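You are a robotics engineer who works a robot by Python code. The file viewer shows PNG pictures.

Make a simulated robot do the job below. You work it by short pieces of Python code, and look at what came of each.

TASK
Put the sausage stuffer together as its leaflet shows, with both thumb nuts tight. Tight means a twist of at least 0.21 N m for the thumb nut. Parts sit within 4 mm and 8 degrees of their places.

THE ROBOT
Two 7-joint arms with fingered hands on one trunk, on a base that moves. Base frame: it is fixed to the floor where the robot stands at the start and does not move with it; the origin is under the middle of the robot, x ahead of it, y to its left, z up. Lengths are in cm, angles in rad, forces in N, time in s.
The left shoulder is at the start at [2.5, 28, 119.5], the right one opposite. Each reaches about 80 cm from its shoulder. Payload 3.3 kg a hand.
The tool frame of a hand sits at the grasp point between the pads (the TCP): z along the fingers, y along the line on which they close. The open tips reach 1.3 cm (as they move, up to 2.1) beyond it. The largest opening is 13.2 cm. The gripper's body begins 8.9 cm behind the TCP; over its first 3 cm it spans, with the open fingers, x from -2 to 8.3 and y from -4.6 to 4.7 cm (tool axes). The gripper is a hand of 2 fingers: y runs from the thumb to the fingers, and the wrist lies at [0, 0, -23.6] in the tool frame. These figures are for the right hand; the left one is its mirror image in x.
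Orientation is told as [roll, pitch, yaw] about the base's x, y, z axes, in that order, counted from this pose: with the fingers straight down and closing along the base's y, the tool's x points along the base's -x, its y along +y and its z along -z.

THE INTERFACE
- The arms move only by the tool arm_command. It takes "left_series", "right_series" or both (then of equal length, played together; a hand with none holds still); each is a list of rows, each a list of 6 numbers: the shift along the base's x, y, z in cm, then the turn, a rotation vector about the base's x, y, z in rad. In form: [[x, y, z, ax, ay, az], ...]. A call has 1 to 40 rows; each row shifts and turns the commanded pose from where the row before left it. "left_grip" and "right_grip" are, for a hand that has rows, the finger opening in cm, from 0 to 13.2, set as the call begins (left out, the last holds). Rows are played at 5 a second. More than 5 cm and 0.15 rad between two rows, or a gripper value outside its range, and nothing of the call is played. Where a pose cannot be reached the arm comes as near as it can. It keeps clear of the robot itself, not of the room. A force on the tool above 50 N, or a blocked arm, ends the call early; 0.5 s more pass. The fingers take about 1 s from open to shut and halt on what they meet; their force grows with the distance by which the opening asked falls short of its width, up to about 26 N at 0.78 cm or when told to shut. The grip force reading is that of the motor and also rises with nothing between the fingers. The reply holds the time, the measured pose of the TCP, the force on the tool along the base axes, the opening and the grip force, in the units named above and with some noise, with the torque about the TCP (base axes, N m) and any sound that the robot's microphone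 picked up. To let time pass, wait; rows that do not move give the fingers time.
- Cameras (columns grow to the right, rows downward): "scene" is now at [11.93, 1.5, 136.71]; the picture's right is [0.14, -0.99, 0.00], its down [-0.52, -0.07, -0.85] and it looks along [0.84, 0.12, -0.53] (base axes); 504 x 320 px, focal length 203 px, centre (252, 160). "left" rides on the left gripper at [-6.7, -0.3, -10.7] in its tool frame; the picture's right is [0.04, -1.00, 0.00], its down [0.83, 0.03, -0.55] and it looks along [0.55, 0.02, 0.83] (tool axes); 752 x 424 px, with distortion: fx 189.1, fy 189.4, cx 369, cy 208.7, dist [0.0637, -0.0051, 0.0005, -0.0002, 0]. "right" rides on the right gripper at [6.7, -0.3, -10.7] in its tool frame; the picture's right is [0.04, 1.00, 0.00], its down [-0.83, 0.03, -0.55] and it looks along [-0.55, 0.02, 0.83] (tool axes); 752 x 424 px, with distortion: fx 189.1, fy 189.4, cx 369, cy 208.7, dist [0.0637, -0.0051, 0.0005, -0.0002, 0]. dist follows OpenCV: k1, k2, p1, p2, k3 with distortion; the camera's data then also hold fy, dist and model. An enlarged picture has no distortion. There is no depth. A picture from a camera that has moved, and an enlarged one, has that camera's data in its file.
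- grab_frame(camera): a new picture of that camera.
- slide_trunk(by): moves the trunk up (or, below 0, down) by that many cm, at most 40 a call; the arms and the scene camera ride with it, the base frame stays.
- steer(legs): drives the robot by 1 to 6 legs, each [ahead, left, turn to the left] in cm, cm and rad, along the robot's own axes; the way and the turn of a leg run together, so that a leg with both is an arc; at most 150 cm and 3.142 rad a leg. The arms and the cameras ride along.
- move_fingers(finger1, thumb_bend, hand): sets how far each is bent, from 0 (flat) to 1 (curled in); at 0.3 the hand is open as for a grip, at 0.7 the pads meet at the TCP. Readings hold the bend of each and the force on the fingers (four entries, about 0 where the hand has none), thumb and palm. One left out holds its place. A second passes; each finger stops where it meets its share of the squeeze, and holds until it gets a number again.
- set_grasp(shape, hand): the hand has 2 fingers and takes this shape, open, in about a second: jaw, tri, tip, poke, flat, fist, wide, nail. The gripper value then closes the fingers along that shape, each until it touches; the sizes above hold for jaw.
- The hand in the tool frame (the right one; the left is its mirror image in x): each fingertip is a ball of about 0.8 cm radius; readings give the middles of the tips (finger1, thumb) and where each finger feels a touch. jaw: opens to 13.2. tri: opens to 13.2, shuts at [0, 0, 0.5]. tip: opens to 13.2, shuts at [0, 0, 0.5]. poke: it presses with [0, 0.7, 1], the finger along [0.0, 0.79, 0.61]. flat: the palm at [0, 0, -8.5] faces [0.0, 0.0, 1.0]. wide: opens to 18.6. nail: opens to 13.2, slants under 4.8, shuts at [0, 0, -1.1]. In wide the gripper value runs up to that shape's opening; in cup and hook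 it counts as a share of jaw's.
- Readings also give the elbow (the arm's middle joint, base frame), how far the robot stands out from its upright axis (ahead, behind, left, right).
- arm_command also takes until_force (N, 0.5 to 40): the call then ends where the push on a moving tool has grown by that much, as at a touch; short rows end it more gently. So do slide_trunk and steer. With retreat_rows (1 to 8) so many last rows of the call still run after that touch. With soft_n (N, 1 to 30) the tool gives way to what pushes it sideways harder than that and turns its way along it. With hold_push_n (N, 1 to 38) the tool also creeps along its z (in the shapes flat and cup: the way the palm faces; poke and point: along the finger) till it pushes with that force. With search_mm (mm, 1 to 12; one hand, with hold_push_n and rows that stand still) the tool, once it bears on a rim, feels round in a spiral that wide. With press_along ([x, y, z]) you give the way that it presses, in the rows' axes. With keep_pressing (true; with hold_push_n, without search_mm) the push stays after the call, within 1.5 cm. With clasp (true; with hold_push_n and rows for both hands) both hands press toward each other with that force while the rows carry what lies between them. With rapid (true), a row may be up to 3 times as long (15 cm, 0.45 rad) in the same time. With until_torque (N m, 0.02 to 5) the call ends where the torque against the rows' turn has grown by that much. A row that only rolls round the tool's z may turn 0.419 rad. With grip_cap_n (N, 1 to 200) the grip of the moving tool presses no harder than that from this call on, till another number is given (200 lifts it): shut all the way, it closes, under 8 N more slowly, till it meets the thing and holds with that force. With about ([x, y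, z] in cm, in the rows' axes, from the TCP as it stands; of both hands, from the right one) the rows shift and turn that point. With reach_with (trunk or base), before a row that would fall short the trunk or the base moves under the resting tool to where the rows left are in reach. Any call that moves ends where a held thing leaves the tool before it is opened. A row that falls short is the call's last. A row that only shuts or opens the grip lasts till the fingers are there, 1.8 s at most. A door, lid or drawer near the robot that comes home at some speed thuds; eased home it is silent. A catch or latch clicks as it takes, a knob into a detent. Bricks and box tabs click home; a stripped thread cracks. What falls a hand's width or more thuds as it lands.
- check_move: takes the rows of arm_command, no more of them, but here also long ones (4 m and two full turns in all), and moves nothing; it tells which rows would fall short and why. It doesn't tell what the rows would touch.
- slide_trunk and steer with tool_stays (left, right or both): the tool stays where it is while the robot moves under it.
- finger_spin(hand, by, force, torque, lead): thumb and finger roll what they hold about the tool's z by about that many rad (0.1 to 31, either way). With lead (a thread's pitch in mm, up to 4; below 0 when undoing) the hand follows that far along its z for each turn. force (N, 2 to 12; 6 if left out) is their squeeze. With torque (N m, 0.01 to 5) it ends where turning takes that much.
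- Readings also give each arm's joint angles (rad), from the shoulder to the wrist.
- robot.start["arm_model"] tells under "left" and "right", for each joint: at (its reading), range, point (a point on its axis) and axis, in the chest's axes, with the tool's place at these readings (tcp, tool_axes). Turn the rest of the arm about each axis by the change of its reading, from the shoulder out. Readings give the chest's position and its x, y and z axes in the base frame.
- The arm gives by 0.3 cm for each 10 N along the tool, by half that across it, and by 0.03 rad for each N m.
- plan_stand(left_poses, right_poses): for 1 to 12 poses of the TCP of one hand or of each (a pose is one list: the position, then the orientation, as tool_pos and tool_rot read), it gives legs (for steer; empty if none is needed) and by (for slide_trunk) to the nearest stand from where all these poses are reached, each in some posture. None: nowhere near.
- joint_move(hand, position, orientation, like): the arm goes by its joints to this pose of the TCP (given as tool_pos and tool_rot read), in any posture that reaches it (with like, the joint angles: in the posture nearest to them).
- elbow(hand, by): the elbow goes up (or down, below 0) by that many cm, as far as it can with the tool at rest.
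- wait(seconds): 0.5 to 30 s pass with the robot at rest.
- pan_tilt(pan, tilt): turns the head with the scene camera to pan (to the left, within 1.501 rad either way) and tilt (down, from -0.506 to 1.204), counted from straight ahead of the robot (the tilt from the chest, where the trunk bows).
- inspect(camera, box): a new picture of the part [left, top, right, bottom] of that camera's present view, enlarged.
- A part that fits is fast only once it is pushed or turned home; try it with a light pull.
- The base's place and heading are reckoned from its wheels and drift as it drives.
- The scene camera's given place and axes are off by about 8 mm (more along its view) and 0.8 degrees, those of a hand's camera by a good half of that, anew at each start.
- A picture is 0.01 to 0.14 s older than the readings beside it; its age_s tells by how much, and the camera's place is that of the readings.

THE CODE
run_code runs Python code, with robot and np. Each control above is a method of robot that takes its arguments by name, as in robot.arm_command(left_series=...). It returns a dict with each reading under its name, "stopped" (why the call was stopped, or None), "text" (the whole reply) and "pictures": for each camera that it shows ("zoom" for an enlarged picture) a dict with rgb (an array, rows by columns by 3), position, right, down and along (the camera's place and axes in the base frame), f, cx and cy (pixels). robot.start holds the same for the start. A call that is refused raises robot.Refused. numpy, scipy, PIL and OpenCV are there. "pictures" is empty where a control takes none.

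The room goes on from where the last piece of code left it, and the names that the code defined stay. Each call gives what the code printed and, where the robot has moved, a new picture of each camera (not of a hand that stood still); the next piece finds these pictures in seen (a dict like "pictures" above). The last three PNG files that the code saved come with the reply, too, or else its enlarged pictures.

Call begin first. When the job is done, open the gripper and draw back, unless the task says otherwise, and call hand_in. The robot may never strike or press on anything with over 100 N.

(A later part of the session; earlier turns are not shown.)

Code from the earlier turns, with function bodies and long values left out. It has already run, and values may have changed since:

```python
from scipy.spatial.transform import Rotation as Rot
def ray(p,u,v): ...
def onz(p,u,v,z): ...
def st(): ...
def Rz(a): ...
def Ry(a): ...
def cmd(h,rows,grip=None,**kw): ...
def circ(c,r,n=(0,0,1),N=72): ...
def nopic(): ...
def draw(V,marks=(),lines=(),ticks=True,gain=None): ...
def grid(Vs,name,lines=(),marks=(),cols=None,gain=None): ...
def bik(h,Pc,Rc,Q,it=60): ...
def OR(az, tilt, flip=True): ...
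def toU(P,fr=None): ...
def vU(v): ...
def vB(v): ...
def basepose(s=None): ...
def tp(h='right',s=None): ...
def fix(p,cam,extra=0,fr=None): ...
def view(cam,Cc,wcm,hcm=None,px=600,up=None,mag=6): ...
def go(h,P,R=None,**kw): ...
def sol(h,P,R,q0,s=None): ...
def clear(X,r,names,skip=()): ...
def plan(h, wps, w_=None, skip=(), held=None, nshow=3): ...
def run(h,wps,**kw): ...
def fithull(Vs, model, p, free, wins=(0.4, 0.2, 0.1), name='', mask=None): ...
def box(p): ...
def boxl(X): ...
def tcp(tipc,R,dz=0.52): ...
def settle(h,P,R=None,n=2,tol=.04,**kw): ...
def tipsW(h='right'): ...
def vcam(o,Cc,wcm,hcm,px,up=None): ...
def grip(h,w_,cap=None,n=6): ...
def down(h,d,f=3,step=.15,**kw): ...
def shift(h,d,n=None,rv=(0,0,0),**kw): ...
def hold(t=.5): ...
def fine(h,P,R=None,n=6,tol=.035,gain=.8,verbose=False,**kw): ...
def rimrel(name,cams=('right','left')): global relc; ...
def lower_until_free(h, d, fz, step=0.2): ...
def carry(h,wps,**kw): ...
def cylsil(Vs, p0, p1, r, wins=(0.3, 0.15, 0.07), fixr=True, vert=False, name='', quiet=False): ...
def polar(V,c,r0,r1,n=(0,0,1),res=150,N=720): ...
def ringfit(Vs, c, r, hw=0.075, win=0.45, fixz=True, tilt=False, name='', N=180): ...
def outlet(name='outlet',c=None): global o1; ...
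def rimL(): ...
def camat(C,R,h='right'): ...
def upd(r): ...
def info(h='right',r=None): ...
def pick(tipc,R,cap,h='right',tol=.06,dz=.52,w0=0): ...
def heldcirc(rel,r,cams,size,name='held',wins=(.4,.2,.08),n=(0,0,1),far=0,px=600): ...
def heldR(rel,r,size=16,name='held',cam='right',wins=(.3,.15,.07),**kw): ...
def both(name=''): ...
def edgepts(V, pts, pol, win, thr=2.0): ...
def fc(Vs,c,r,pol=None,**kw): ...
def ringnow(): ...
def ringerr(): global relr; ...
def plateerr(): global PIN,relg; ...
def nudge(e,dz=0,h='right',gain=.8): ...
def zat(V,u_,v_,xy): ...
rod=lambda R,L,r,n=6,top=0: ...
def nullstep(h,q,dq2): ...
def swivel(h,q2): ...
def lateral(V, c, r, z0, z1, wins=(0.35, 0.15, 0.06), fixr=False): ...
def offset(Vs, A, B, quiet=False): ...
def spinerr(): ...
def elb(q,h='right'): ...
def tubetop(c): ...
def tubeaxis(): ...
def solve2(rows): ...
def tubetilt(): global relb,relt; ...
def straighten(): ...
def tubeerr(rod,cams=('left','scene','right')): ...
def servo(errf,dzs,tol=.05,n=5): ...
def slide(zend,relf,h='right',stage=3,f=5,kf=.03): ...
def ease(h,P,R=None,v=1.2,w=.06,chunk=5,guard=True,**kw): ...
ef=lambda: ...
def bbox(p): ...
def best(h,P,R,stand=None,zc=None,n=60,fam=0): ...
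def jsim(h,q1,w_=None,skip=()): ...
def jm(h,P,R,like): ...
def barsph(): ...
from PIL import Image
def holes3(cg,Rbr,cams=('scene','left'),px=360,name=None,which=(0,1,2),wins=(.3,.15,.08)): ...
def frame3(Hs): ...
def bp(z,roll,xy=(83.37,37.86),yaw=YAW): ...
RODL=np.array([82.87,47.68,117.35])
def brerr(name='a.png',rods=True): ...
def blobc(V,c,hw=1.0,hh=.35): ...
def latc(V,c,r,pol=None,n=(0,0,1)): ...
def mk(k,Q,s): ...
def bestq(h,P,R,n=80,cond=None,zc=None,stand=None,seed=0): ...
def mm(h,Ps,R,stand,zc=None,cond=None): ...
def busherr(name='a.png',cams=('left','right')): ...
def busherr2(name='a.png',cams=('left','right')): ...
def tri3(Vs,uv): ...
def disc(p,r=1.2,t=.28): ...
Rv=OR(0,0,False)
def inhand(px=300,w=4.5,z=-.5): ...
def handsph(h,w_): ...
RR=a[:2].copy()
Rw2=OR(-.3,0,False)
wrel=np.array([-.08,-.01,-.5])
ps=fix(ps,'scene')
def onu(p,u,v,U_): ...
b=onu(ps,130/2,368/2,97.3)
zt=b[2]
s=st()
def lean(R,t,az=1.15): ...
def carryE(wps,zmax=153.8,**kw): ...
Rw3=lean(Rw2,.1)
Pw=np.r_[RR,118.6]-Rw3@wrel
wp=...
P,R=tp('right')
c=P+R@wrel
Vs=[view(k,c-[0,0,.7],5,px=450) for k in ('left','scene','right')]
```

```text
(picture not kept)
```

```python
def wlook(name='a.png',Q=None,cams=('left','scene','right')):
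    Q=RR if Q is None else Q
    Vs=[view(k,np.r_[Q,117.3],4,px=480) for k in cams];L=[]
    ims=[]
    for V in Vs:
        n,a,rr,sd=lateral(V,np.r_[Q,0],.38,115.5,116.1 if V['cam']!='left' else 116.9);n3=np.r_[n,0];c=np.r_[Q,0]+n3*(a-Q@n)
        ims.append(draw(V,(),[np.array([c+s*.45*n3+[0,0,115],c+s*.45*n3+[0,0,120]]) for s in (1,-1)]))
    Image.fromarray(np.hstack(ims)).save(name);nopic();return Vs
nudge([.15,.08],-.65,gain=1);info();Vs=wlook()
```

```text
r P [ 83.84  28.18 117.57] az 2.843 tilt 0.096 yr 0.096 F [-1.1  0.8  0.5] M [-0.   -0.01 -0.01] w 1.55 g 5.1 q [ 1.8  0.4 -2.   1.3 -1.2  0.3  1.7]
at 1128 s; pictures: scene, right, a.png, none.png
```

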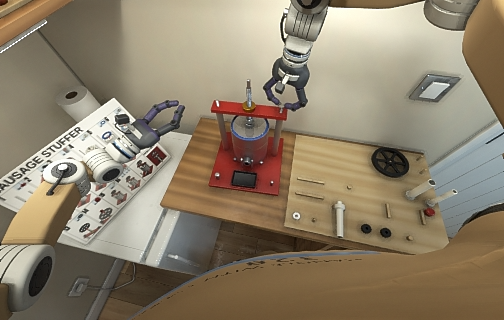

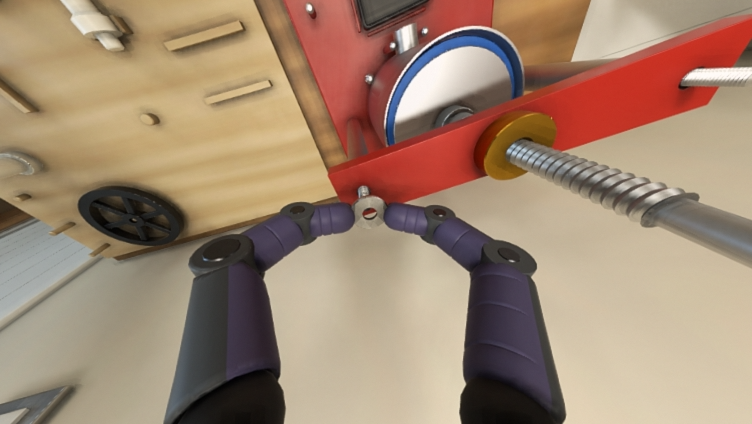

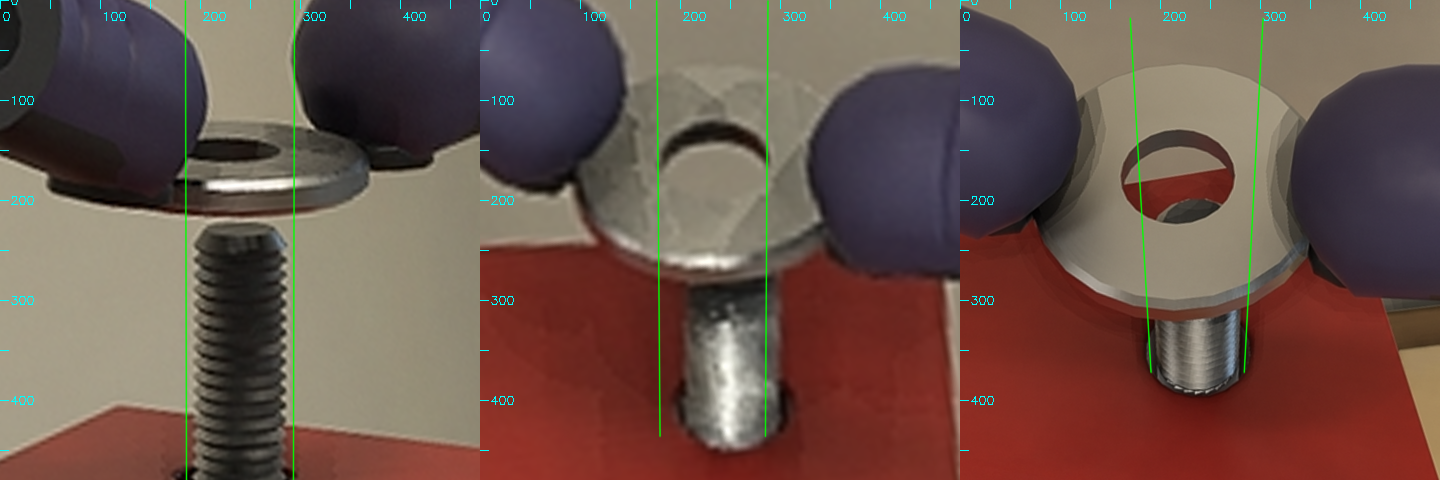

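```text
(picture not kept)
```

```python
nudge([-.04,-.1],-.05,gain=1);info();Vs=wlook()
```

```text
r P [ 83.81  28.   117.43] az 2.843 tilt 0.098 yr 0.098 F [ 0.4  0.  -0.6] M [-0.02 -0.02  0.01] w 1.54 g 5.3 q [ 1.8  0.4 -2.   1.3 -1.2  0.3  1.7]
at 1129 s; pictures: scene, a.png, none.png
```

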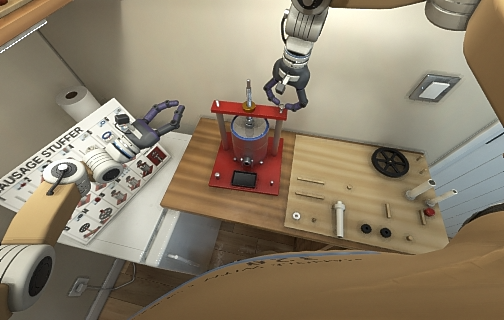

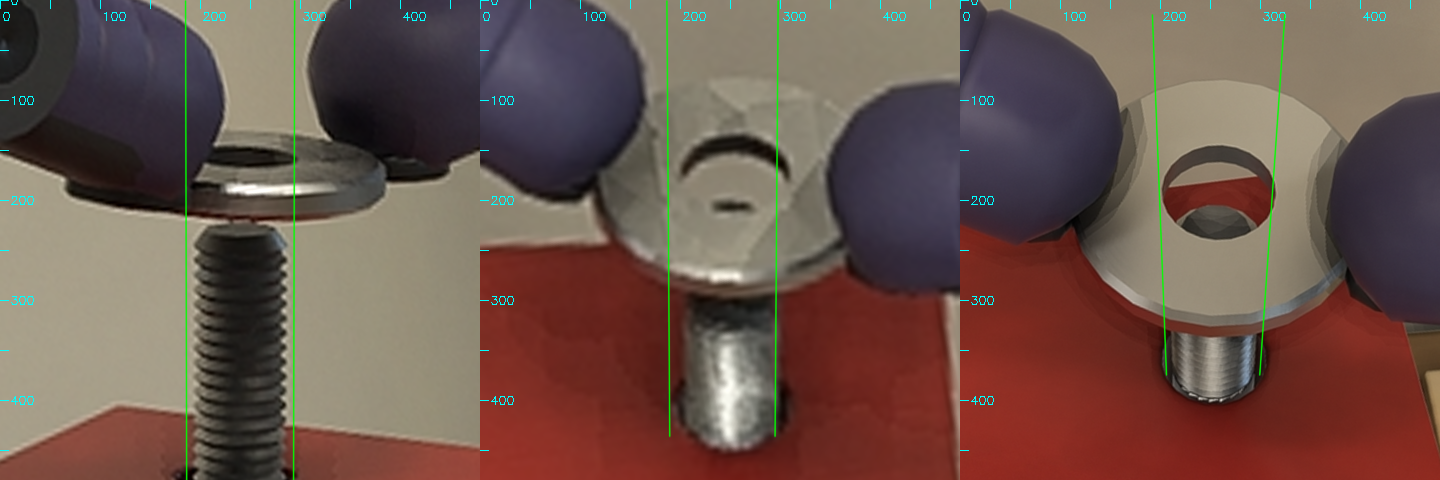

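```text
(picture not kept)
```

```python
r=down('right',.8,f=2,step=.08);info();Vs=wlook()
```

```text
r P [ 83.75  27.95 116.87] az 2.843 tilt 0.098 yr 0.098 F [1.7 1.  0.4] M [-0.01 -0.02 -0.01] w 1.59 g 4.7 q [ 1.8  0.4 -2.   1.3 -1.2  0.3  1.7]
at 1132 s; pictures: scene, right, a.png, none.png
```

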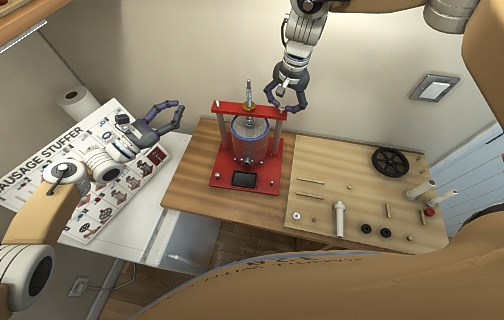

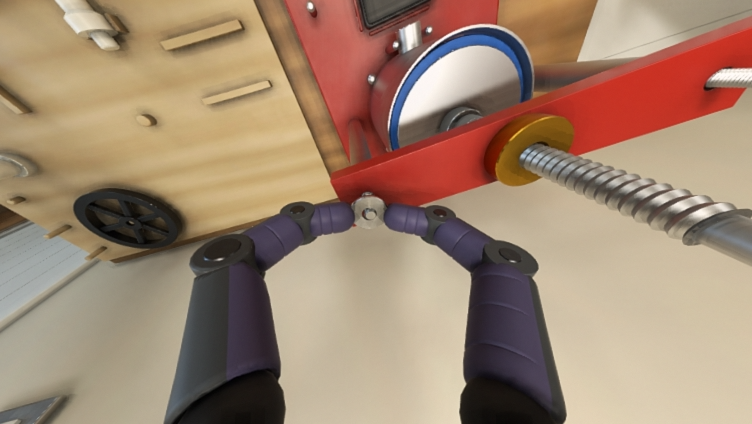

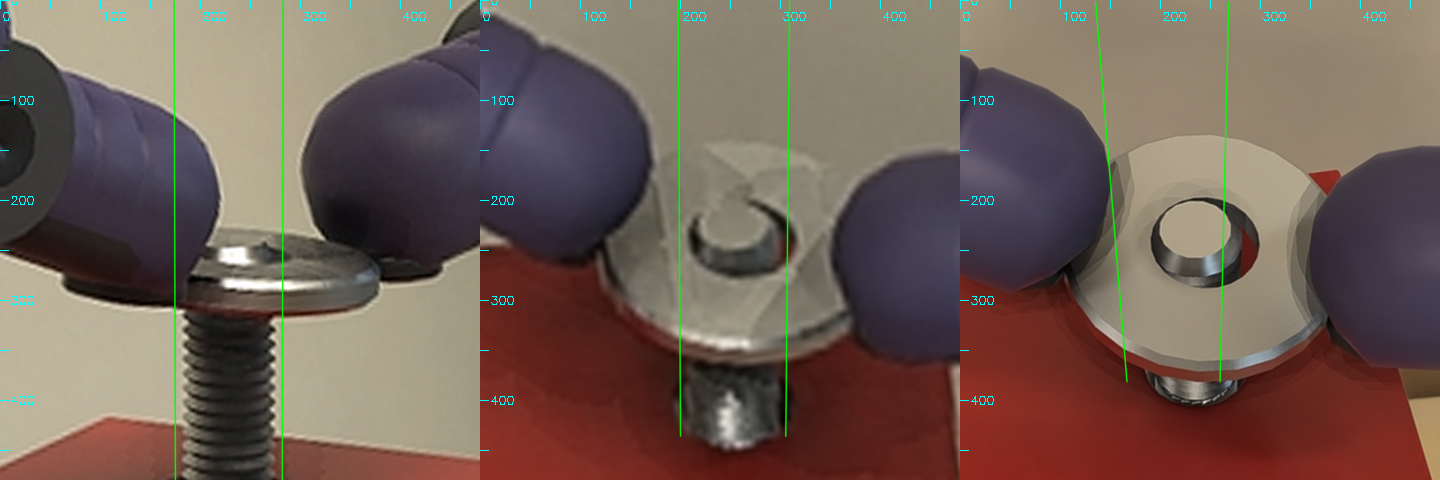

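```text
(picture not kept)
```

```python
cmd('right',[np.r_[vB([.03,.03,-.1]),0,0,0]]*2+[[0]*6]);info()
r=down('right',1.7,f=3,step=.12);info()
Vs=[view(k,np.r_[RR,116],5,px=480) for k in ('left','scene','right')];grid(Vs,'a.png');nopic()
```

```text
r P [ 83.71  27.82 116.45] az 2.843 tilt 0.096 yr 0.096 F [ 1.  -0.1 -1.2] M [-0.01 -0.01  0.03] w 1.60 g 4.8 q [ 1.8  0.4 -2.   1.3 -1.2  0.3  1.7]
  >> t=1136.3 stopped in row 15 (right hand): the force on the tool changed by as much as was asked; the commanded pose now lies on the row's line, as far along as the tool got
r P [ 83.74  28.13 115.  ] az 2.843 tilt 0.096 yr 0.096 F [ 0.3 -0.   0.8] M [0.03 0.01 0.  ] w 1.60 g 4.7 q [ 1.8  0.4 -2.   1.3 -1.2  0.2  1.7]
at 1136 s; pictures: scene, right, a.png, none.png
```

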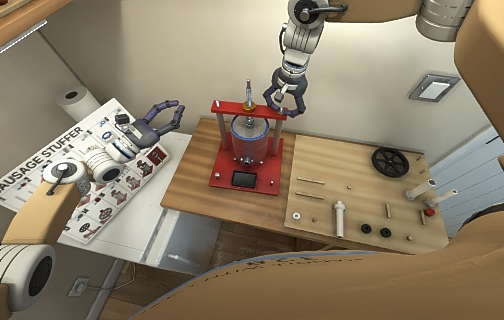

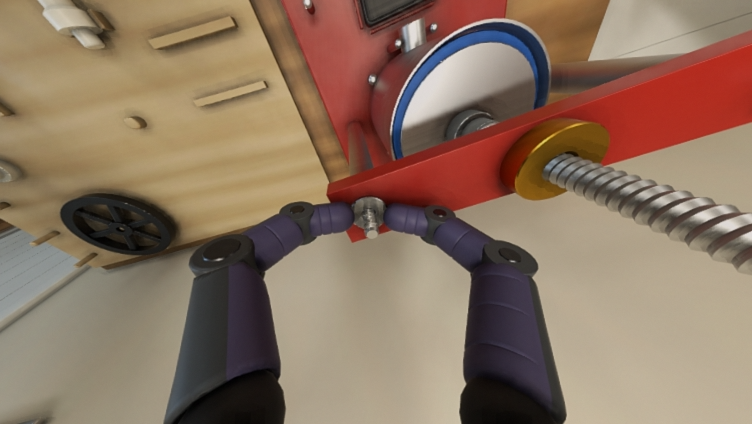

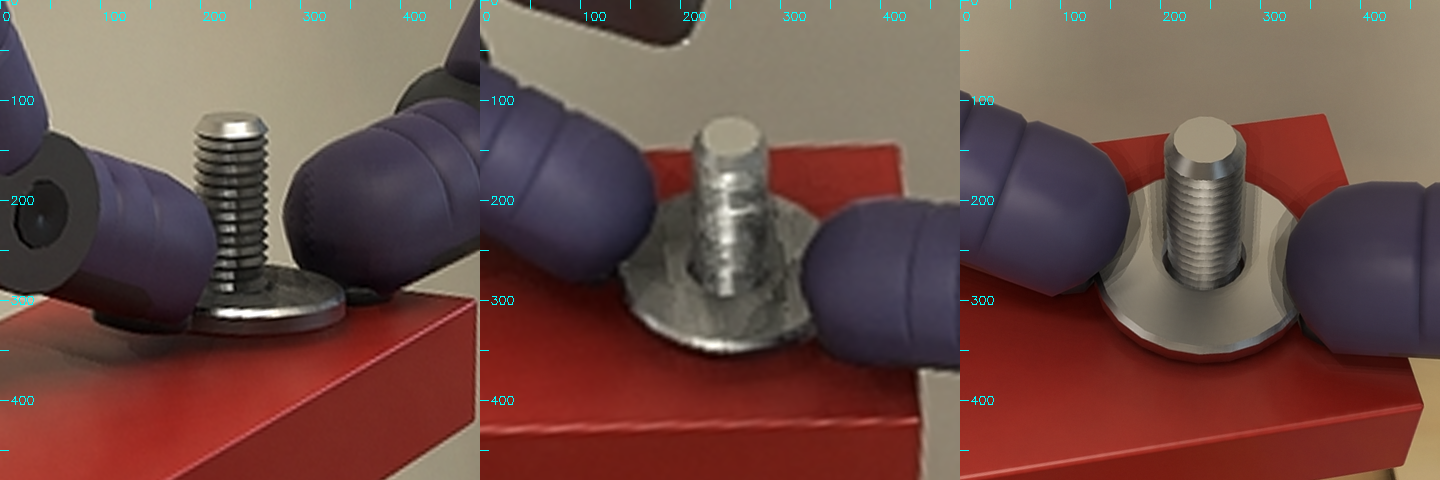

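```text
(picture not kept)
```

```python
cmd('right',[[0,0,.08,0,0,0]]);grip('right',2.8,5,5)
P,R=tp('right');shift('right',[0,0,3.0],n=5)
carryE([([80,23,117.5],lean(Rw2,.25)),([74,17,109],lean(Rv,.25))],v=1.5)
Vs=[view(k,np.r_[RR,116],5,px=480) for k in ('left','scene')];grid(Vs,'a.png');nopic()
def elb(P,R,stand,q0=(1.9,.5,-2.2,1.,-1.3,.5,.5),zc=146.5):
    Cc=Rz(stand[2]);cp=np.array([stand[0],stand[1],zc])+Cc@[0.4,0,0]
    Q,e,m,pts=bik('right',(Cc.T@(np.array(P)-cp))[None],(Cc.T@R)[None],np.array([q0],float),it=60)
    return 'm %.2f q %s elbow %s'%(m[0] if e[0]<.2 else -1,Q[0].round(1),(cp+Cc@pts[0,3]).round(0))
for stand in ((26,28,.9),(25,27,1.0),(24,27,.95),(22,26,1.15),(27,29,.85),(20,28,1.2)):
    print(stand,elb([82.9,47.6,118.3],OR(.4,0,False),stand),'|',elb([82.9,47.6,118.3],OR(.4,0,False),stand,(1.3,.2,-.5,1,0,-1.7,0)))
```

```text
elbow [ 71.46  -8.27 146.34]
r P [ 74.21  17.13 109.08] az -3.121 tilt 0.251 yr 0.228 F [0.2 0.1 0. ] M [-0.02  0.   -0.03] w 2.62 g 0.0 q [ 1.6  1.  -2.   2.1 -1.  -0.3  1.5]
(26, 28, 0.9) m 0.17 q [ 1.8  0.3 -2.2  0.9 -1.3  0.5  1. ] elbow [ 72.  30. 151.] | m -1.00 q [ 0.9  0.1  0.1  1.2 -0.1 -2.  -1.1] elbow [ 66.  30. 130.]
(25, 27, 1.0) m 0.16 q [ 1.8  0.5 -2.1  1.  -1.3  0.4  1.1] elbow [ 74.  29. 152.] | m -1.00 q [ 0.8  0.1  0.2  1.3 -0.1 -2.  -1.1] elbow [ 66.  31. 129.]
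(24, 27, 0.95) m 0.16 q [ 1.8  0.3 -2.2  0.8 -1.3  0.5  1. ] elbow [ 71.  31. 151.] | m -1.00 q [ 0.9  0.1  0.2  1.2 -0.1 -2.  -1.1] elbow [ 65.  30. 131.]
(22, 26, 1.15) m 0.11 q [ 1.9  0.8 -2.1  1.1 -1.4  0.3  1.1] elbow [ 74.  29. 152.] | m -1.00 q [ 0.8  0.3  0.3  1.4 -0.1 -2.  -1.2] elbow [ 65.  32. 129.]
(27, 29, 0.85) m 0.18 q [ 1.8  0.3 -2.2  0.9 -1.3  0.5  1.1] elbow [ 72.  30. 152.] | m -1.00 q [ 0.9  0.   0.1  1.2 -0.1 -2.  -1.1] elbow [ 66.  30. 130.]
(20, 28, 1.2) m 0.08 q [ 1.9  0.9 -2.1  1.2 -1.4  0.3  1. ] elbow [ 74.  29. 151.] | m -1.00 q [ 0.7  0.4  0.4  1.5 -0.  -2.  -1.3] elbow [ 65.  34. 128.]
at 1147 s; pictures: scene, right, a.png, none.png
```

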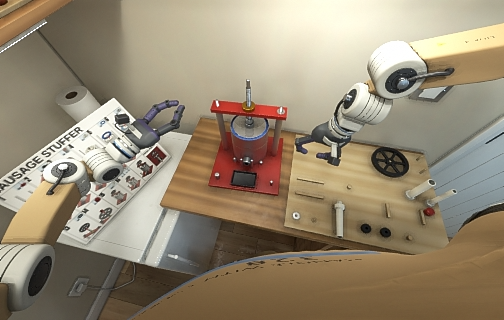

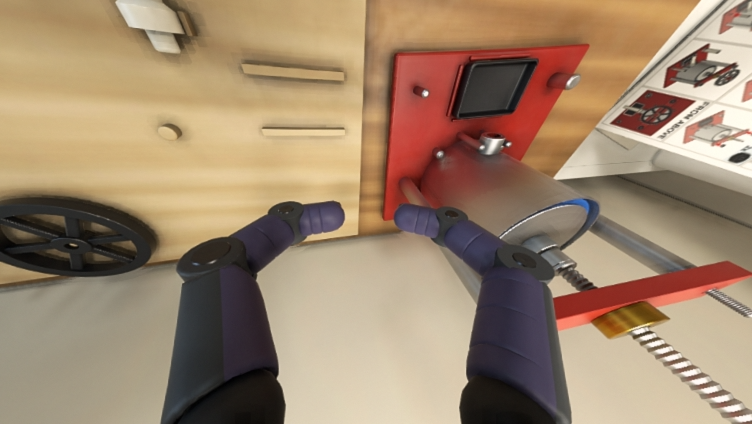

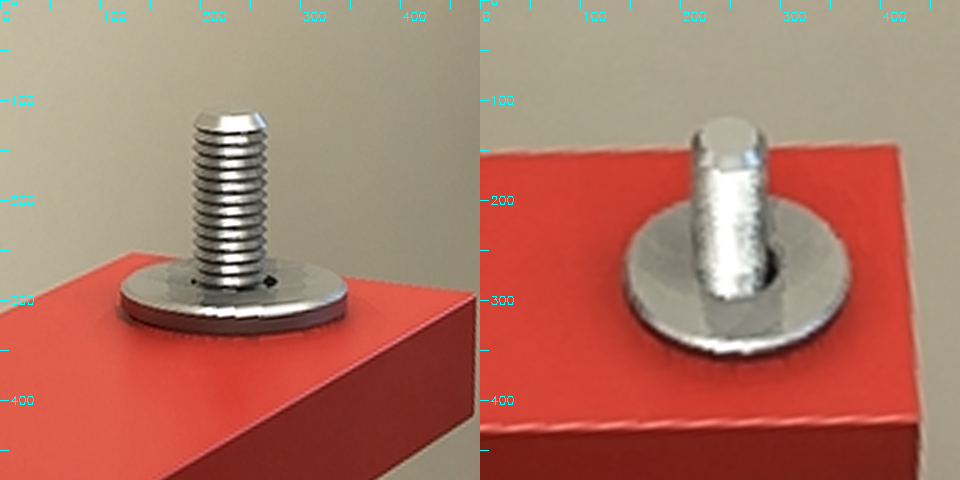

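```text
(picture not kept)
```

```python
Rl=OR(-.35,1.62,False);Pl=camat((57,60,122.5),Rl,'left')
plan('left',[(Pl,Rl)]);plan('right',[([58,-1,102],lean(OR(.4,0,False),.1))])
carry('left',[(Pl,Rl)],v=2);carry('right',[([58,-1,102],lean(OR(.4,0,False),.1))],v=2,guard=False)
print(basepose())
```

```text
-> [ 67.45  56.5  116.33] margin 0.61 [ 0.1  0.2 -0.2  1.5 -0.6  0.2  1.8] bridge5-tip 9.2; rodL-tip 10.3; sideshelf-elbow 10.6
  check: every row is in reach
 -> [ 58.  -1. 102.] margin 0.09 [ 0.3  1.5 -1.3  2.4 -0.7 -0.7  0.6] bridge0-j1 9.5; shelf-elbow 9.6; noz-tip 10.3
  check: every row is in reach
l P [ 67.46  56.37 116.53] az -0.352 tilt 1.615 yr -0.004 F [-0.1 -1.1  0.3] M [-0.   -0.02  0.03] w 0.98 g 0.0 q [ 0.1  0.2 -0.2  1.5 -0.7  0.2  1.8]
r P [ 58.01  -0.87 102.05] az -2.741 tilt 0.101 yr 0.068 F [-0.6  0.4  0.5] M [ 0.01 -0.    0.  ] w 2.62 g 0.1 q [ 1.2  1.5 -2.2  2.4 -0.6 -0.7  0.6]
[28.82 25.84  0.5 ]
at 1157 s; pictures: scene, right, left
```

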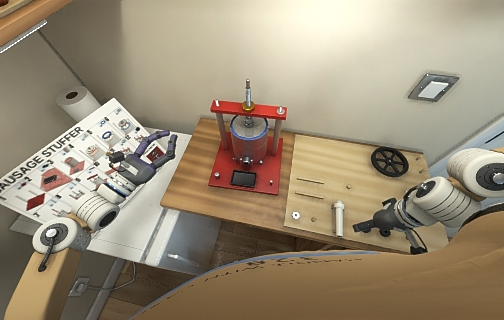

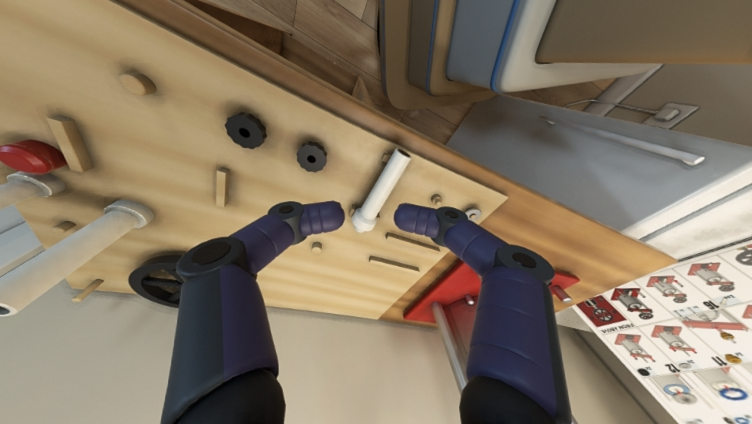

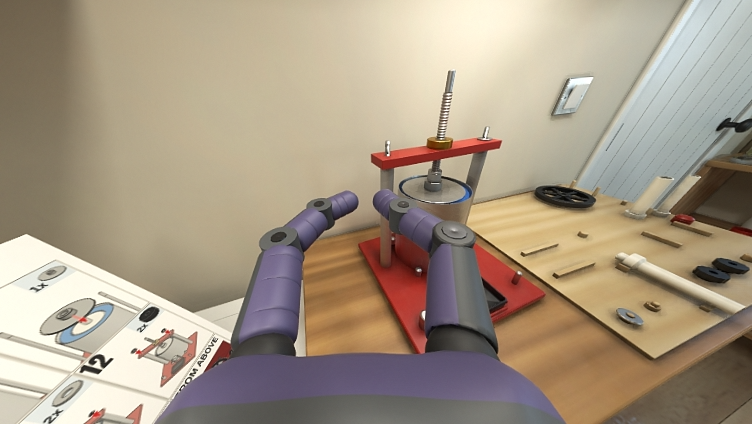

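```python
r=upd(robot.steer(legs=[[-4,0,0],[0,0,.4],[4.0,1.9,0]],tool_stays='left'));print(r['stopped'],basepose());info('left');info('right')
upd(robot.pan_tilt(pan=-.7,tilt=1.0))
```

```text
None [26.42 28.02  0.91]
l P [ 67.33  56.71 116.4 ] az -0.345 tilt 1.622 yr -0.001 F [1.  0.1 0.6] M [ 0.    0.   -0.01] w 0.98 g 0.1 q [ 0.7 -0.2 -0.5  0.6 -0.8  0.4  1.5]
r P [ 63.63  15.17 102.06] az -2.336 tilt 0.100 yr 0.067 F [-0.7  0.5  0.1] M [ 0.02 -0.02  0.  ] w 2.62 g 0.0 q [ 1.2  1.5 -2.2  2.4 -0.6 -0.7  0.6]
at 1165 s; pictures: scene, right, left
```

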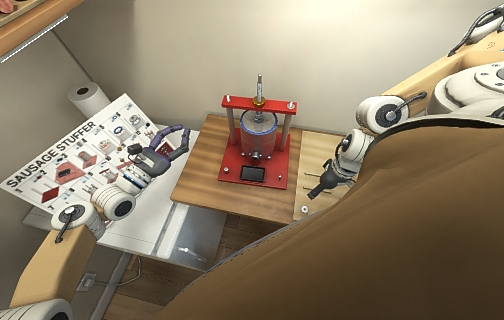

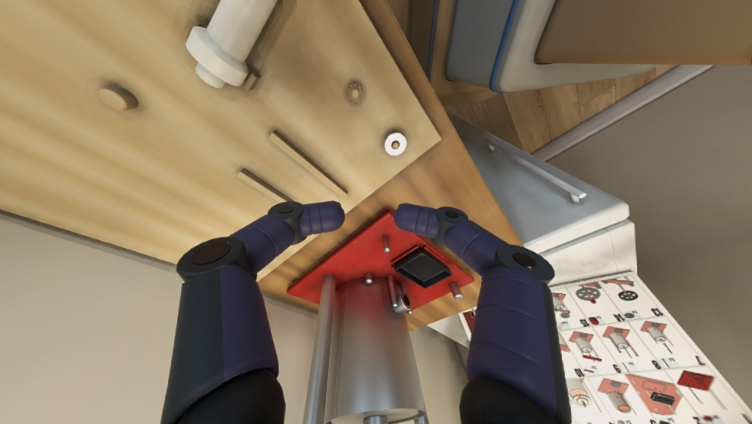

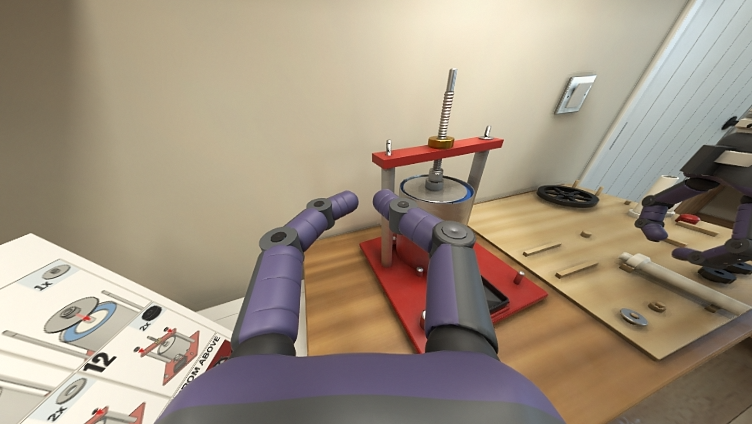

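```python
Pl2=tp('left')[0]+[-3,2.5,0];carry('left',[(Pl2,OR(-.4,1.62,False))],v=1.5)
Vs=[view(k,[60.8,17.1,91.8],5,px=450) for k in ('left','right')]
cw,rw=fc(Vs,[60.8,17.1,91.8],1.15,None,name='washer')
Rv=OR(.9,0,False);grip('right',3.4,5,3)
plan('right',[(np.r_[cw[:2],94],Rv),(np.r_[cw[:2],91.1],Rv)])
carry('right',[(np.r_[cw[:2],94],Rv)],v=1.2,guard=False);fine('right',np.r_[cw[:2],92.6],Rv,n=3,tol=.05,until_force=3);info()
Vs=[view(k,cw+[0,0,.5],8,px=500) for k in ('left','scene','right')]
cw2,rw=fc([Vs[0],Vs[2]],cw,1.15,None,name='washer')
grid(Vs,'a.png',lines=[circ(cw2,rw)],marks=list(tipsW()));nopic()
```

```text
l P [ 64.23  59.18 116.63] az -0.399 tilt 1.623 yr 0.002 F [-0.2  0.4 -0.3] M [ 0.02 -0.01 -0.02] w 0.98 g 0.0 q [ 0.7 -0.1 -0.5  0.6 -0.9  0.4  1.5]
washer       [60.81 17.33 91.75] r 1.150 med 0.007 n 186 
 -> [60.81 17.33 94.  ] margin 0.12 [ 0.4  1.1 -1.4  2.1 -0.9 -0.8  0.7] table-tip 3.5; noz-j1 8.6; shelf-elbow 11.8
 -> [60.81 17.33 91.1 ] margin 0.43 [ 0.3  1.1 -1.3  2.  -0.8 -0.8  0.5] table-tip 0.6; noz-j1 7.7; pegR-tip 12.3
  check: every row is in reach
r P [60.78 17.26 93.88] az -2.241 tilt 0.005 yr 0.004 F [-0.3  0.5 -0.2] M [-0.   -0.01  0.02] w 3.16 g 0.1 q [ 0.9  1.1 -2.1  2.2 -0.6 -0.8  0.8]
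r P [60.86 17.44 92.55] az -2.241 tilt 0.001 yr 0.001 F [-0.1 -0.3  0.1] M [0.03 0.01 0.  ] w 3.16 g 0.0 q [ 0.9  1.  -2.1  2.1 -0.6 -0.8  0.7]
washer       [60.77 17.24 91.63] r 1.145 med 0.003 n 139
at 1174 s; pictures: scene, right, left, a.png, none.png
```

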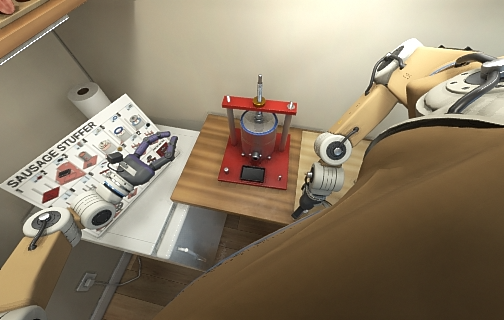

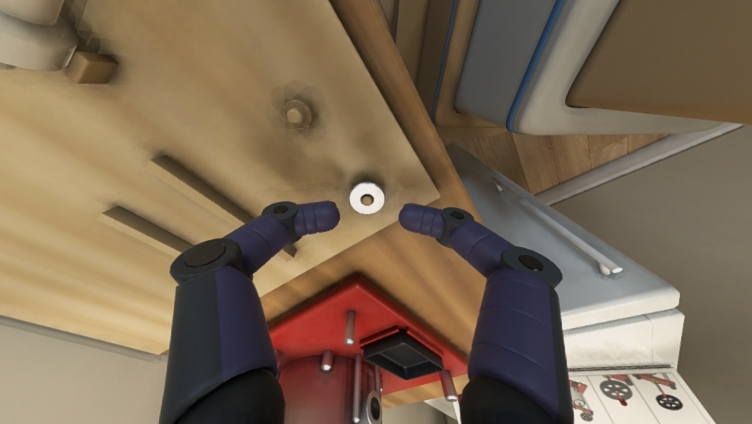

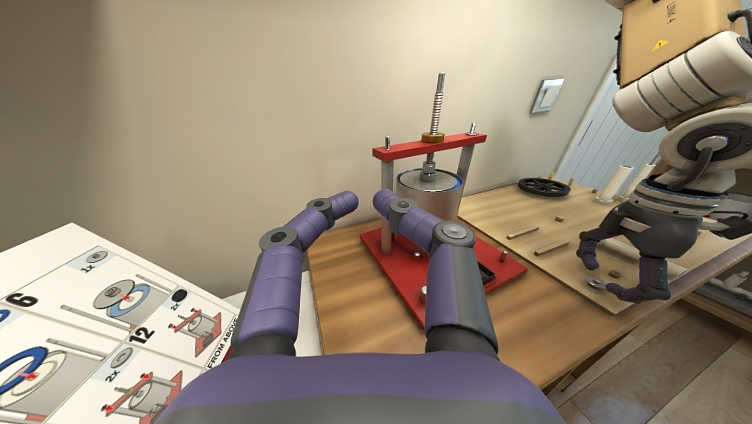

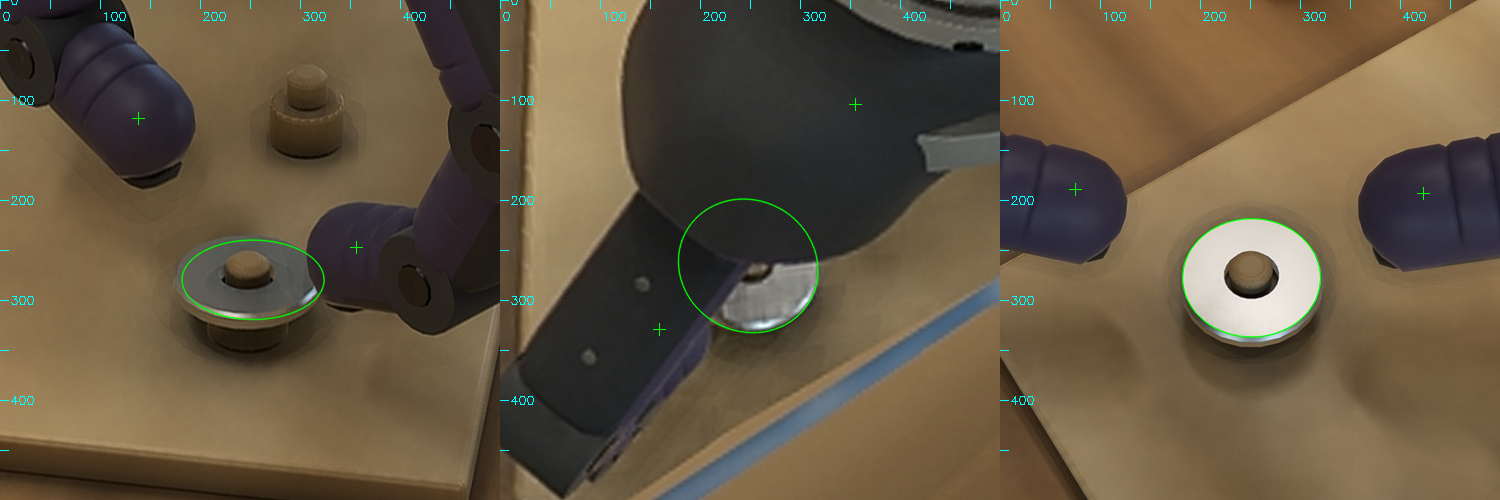

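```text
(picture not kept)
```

```python
def wrelm(c0,r=1.145):
    P,R=tp('right');V=view('right',c0,5,px=500);c,_=fc([V],c0,r,'bright',fixr=True,quiet=True);rel=R.T@(c-P);print('washer',c,'in hand',rel.round(2));return c,rel,V
c,rel,V=wrelm(cw2)
P,R=tp('right');nudge((c-R@np.array([-.08,-.05,0])-P)[:2],-.5,gain=.7)
r=down('right',1.8,f=2,step=.12);hold(.5);info();z0=tp('right')[0][2]
c,rel,V=wrelm(c)
cmd('right',[[0,0,.15,0,0,0]]*4+[[0]*6]*2);info()
c,rel,V=wrelm(c)
Vs=[view(k,cw+[0,0,.2],7,px=500) for k in ('left','right')]
grid(Vs,'a.png',lines=[circ(c,1.145)]);nopic()
```

```text
washer [60.77 17.24 91.62] in hand [ 0.2  -0.05  0.93]
  >> t=1178.5 stopped in row 16 (right hand): the force on the tool changed by as much as was asked; the commanded pose now lies on the row's line, as far along as the tool got
r P [60.61 17.52 90.56] az -2.241 tilt 0.001 yr 0.001 F [-0.2  0.   0.9] M [ 0.01 -0.01 -0.01] w 3.39 g 0.1 q [ 0.9  1.  -2.1  2.  -0.5 -0.8  0.7]
washer [60.79 17.24 91.81] in hand [ 0.1  -0.31 -1.25]
r P [60.63 17.31 91.17] az -2.241 tilt 0.001 yr 0.001 F [-0.2 -0.1  0.3] M [-0.01  0.03  0.  ] w 3.35 g 0.0 q [ 0.9  1.  -2.1  2.  -0.5 -0.8  0.7]
washer [60.83 17.47 91.84] in hand [-0.25 -0.06 -0.67]
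at 1180 s; pictures: scene, right, a.png, none.png
```

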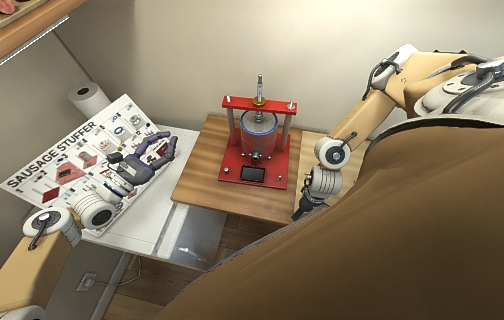

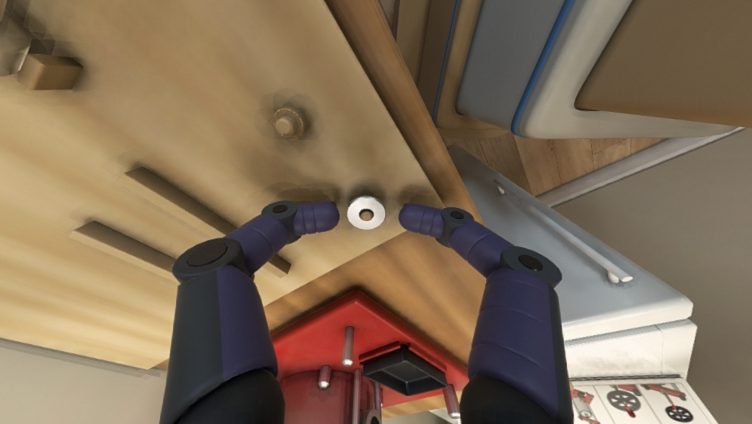

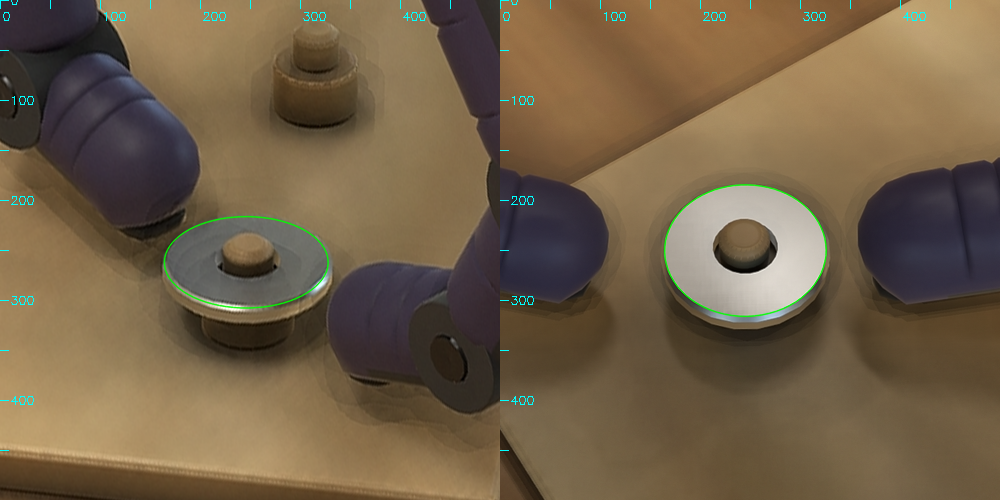

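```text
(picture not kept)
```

```python
r=cmd('right',[[0]*6]*12,grip=0,grip_cap_n=5);info();print(r['right_finger forces'],r.get('right_touch'),r['right_fingertips'])
c,rel,V0=wrelm(c)
cmd('right',[[0,0,.1,0,0,0]]*2+[[0]*6]);r=hold(8);info();print(r['right_finger forces'],r.get('right_touch'),r['right_fingertips'])
c,rel,V=wrelm(c+[0,0,.2])
Vs=[view('left',cw+[0,0,.2],6,px=500),V0,V]
grid(Vs,'a.png');nopic()
```

```text
r P [60.67 17.32 91.18] az -2.241 tilt 0.001 yr 0.001 F [ 0.3 -0.1  0.9] M [-0.03  0.   -0.02] w 1.72 g 4.7 q [ 0.9  1.  -2.1  2.  -0.5 -0.8  0.7]
[4.4, 0.0, 0.0, 0.0, 3.7, 0.0] [[-0.13, 0.95, -0.7], [0.08, -1.39, -0.58]] [[0.02, 1.39, -1.1], [-0.04, -1.97, -1.22]]
washer [60.88 17.47 91.87] in hand [-0.25 -0.07 -0.69]
r P [60.69 17.35 91.39] az -2.241 tilt 0.001 yr 0.001 F [ 0.8 -0.1  0. ] M [0.   0.01 0.01] w 1.64 g 4.5 q [ 0.9  1.  -2.1  2.1 -0.5 -0.8  0.7]
[5.5, 0.1, 0.0, 0.0, 3.7, 0.1] [[-0.08, 0.86, -0.51], [0.16, -1.28, -0.45]] [[0.02, 1.56, -1.15], [-0.04, -1.97, -1.22]]
washer [61.08 17.64 91.29] in hand [-0.47 -0.12  0.11]
at 1192 s; pictures: scene, right, a.png, none.png
```

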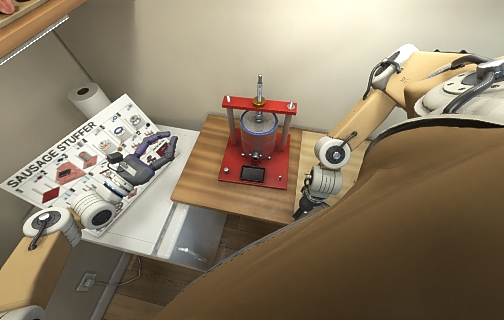

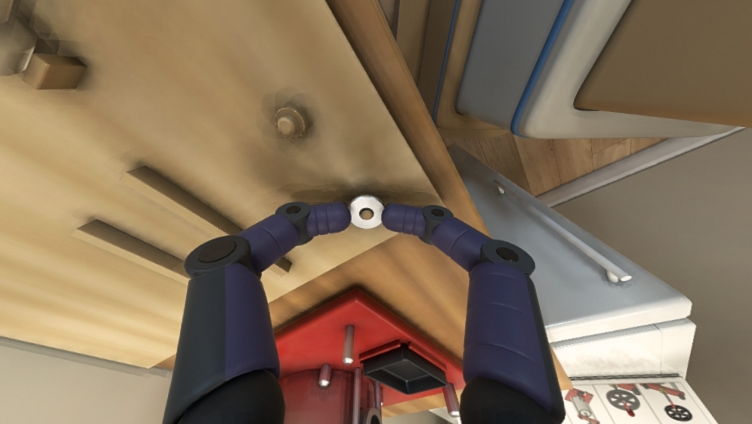

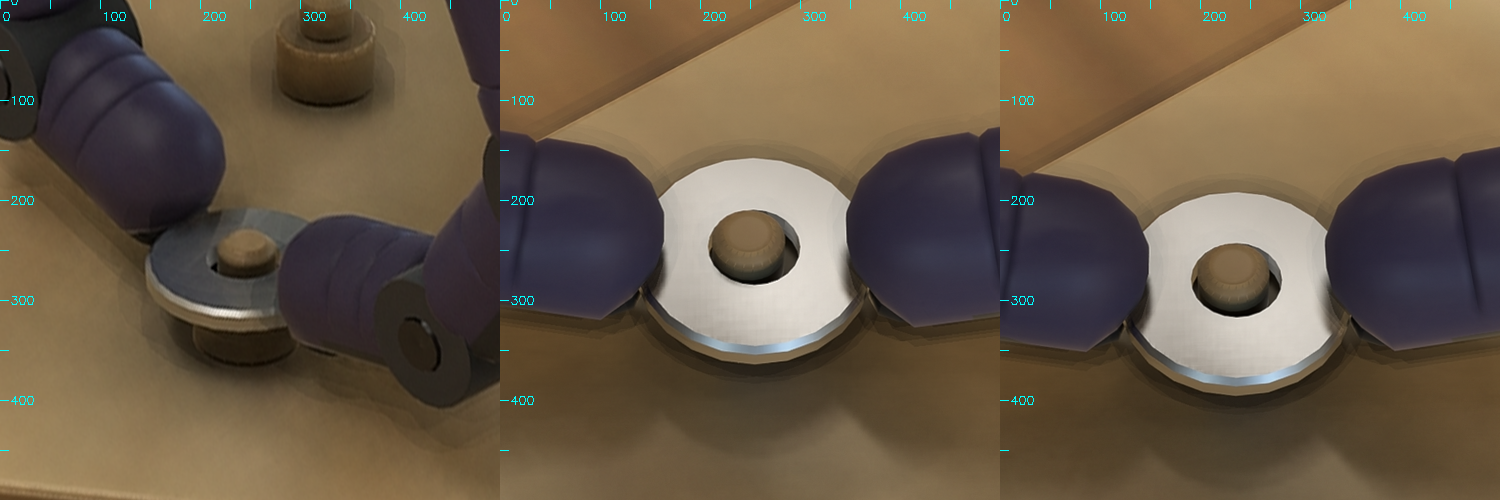

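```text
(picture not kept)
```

```python
ims=[]
for dz,t in ((.25,5),(.5,6)):
    cmd('right',[[0,0,dz/3,0,0,0]]*3+[[0]*6]);r=hold(t);info();print(r['right_finger forces'],r.get('right_touch'),r['right_fingertips'])
    ims+=[view('left',cw+[0,0,.4],6,px=380),inhand(380,4)]
grid(ims,'a.png');nopic()
```

```text
r P [60.7  17.26 91.54] az -2.241 tilt 0.001 yr 0.001 F [ 0.4 -0.1  0. ] M [-0.04 -0.03  0.01] w 1.54 g 4.5 q [ 0.9  1.  -2.1  2.1 -0.5 -0.8  0.7]
[6.9, 0.1, 0.0, 0.0, 4.5, 0.0] [[-0.11, 0.93, -0.48], [0.17, -1.36, -0.38]] [[0.01, 1.44, -1.06], [-0.02, -1.91, -1.23]]
r P [60.75 17.28 92.01] az -2.241 tilt 0.001 yr 0.001 F [-0.3  0.4 -1.2] M [ 0.01  0.01 -0.01] w 1.53 g 4.7 q [ 0.9  1.  -2.1  2.1 -0.5 -0.8  0.7]
[5.8, 0.0, 0.0, 0.1, 3.8, 0.0] [[-0.12, 0.89, -0.63], [0.2, -1.39, -0.31]] [[0.01, 1.44, -1.06], [0.04, -1.98, -1.07]]
at 1205 s; pictures: scene, right, a.png, none.png
```

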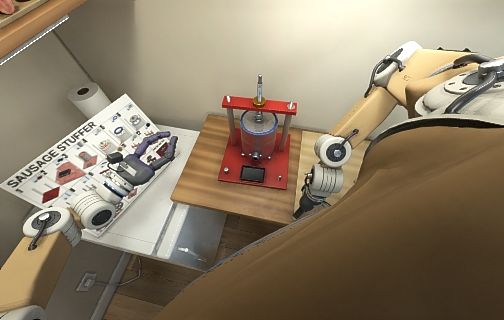

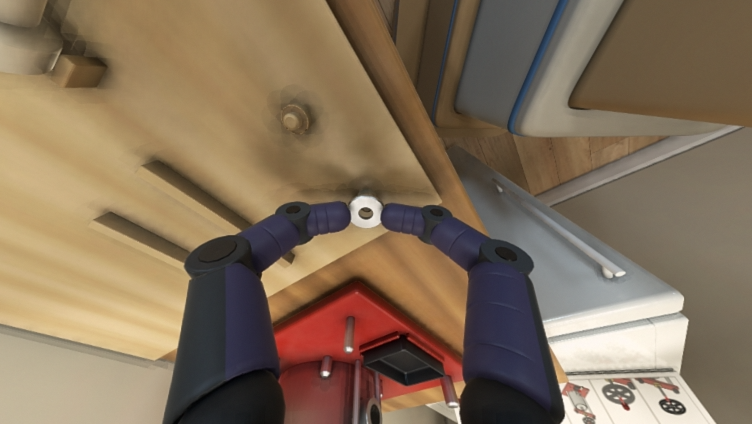

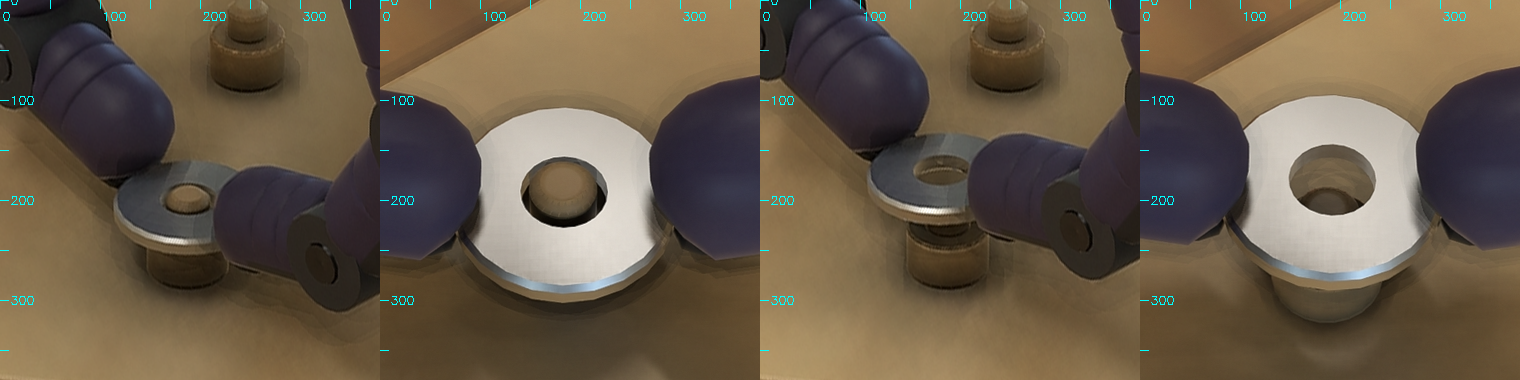

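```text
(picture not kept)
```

```python
wrel=np.array([-.1,-.1,-.5])
Vs=[view(c_,RODL+[0,0,-1],6,px=450) for c_ in ('left','scene')]
a,b,rr=cylsil(Vs,RODL-[0,-.1,1.7],RODL-[0,-.1,.3],.39,vert=True,name='rodL');RL_=a[:2].copy()
grid(Vs,'a.png',lines=[circ(np.r_[RL_,117.35],.3)]);nopic()
P,R=tp('right')
Rw2=OR(-.3,0,False);Rw3=lean(Rw2,.1,.9);Pw=np.r_[RL_,118.6]-Rw3@wrel
wp=[(P+[0,0,2],Rv),([65,22,99],lean(OR(.8,0,False),.2,.8)),([69,33,108],lean(OR(.4,0,False),.3,1)),([74,44,116],lean(OR(0,0,False),.3,1)),([79.5,48,118.6],lean(Rw2,.2,.9)),(Pw,Rw3)]
plan('right',wp+[(Pw-[0,0,2.9],Rw3)],w_=1.7,nshow=3)
```

```text
rodL       [ 82.71  47.75 115.65] [ 82.71  47.75 117.05] r 0.390 med 0.011 n 26
 -> [60.75 17.28 94.01] margin 0.37 [ 0.5  1.1 -1.5  2.1 -0.8 -0.8  0.7] table-tip 2.5; noz-j1 8.6; pegR-tip 12.4
 -> [65. 22. 99.] margin 0.22 [ 0.5  1.2 -1.3  2.3 -1.  -0.9  0.8] table-tip 4.3; pegR-tip 8.3; noz-j1 9.8
 -> [ 69.  33. 108.] margin 0.15 [ 1.4  1.  -1.8  2.3 -1.2 -0.6  1.8] cyl-tip 8.0; pegR-tip 8.0; table-tip 8.4
 -> [ 74.  44. 116.] margin 0.19 [ 1.8  0.8 -1.9  2.  -1.2 -0.2  2.1] shelf-elbow 3.1; cyl-j2 6.0; bridge3-j2 6.2
 -> [ 79.5  48.  118.6] margin 0.22 [ 1.8  0.6 -1.9  1.5 -1.2  0.1  2.1] shelf-elbow 1.1; rodL-tip 3.2; bridge5-tip 3.8
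 -> [ 82.68  47.91 118.11] margin 0.19 [ 1.8  0.5 -2.   1.2 -1.3  0.2  1.9] shelf-elbow 1.2; rodL-tip 1.3; spindleA-j1 2.6
 -> [ 82.68  47.91 115.21] margin 0.20 [ 1.7  0.5 -2.   1.1 -1.3  0.2  1.9] bridge4-j2 0.2; bridge5-tip 0.2; rodL-tip 0.4
  check: every row is in reach
at 1205 s; pictures: scene, a.png, none.png
```

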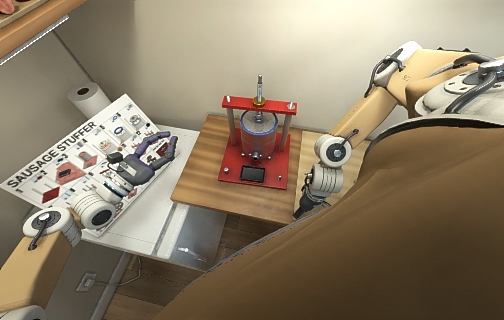

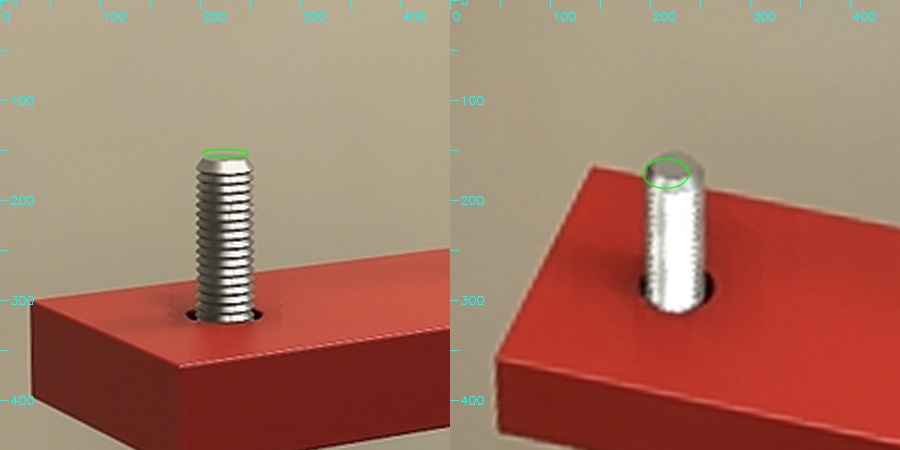

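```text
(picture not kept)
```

```python
ok=carryE(wp,v=1.0,w=.05)
Vs=wlook(Q=RL_)
```

```text
elbow [ 75.06  25.55 151.73]
r P [ 82.64  48.11 118.14] az 2.840 tilt 0.096 yr 0.091 F [-0.1  0.1  0. ] M [-0.02 -0.02  0.02] w 1.50 g 5.2 q [ 1.8  0.5 -2.   1.2 -1.3  0.2  1.9]
at 1228 s; pictures: scene, right, a.png, none.png
```

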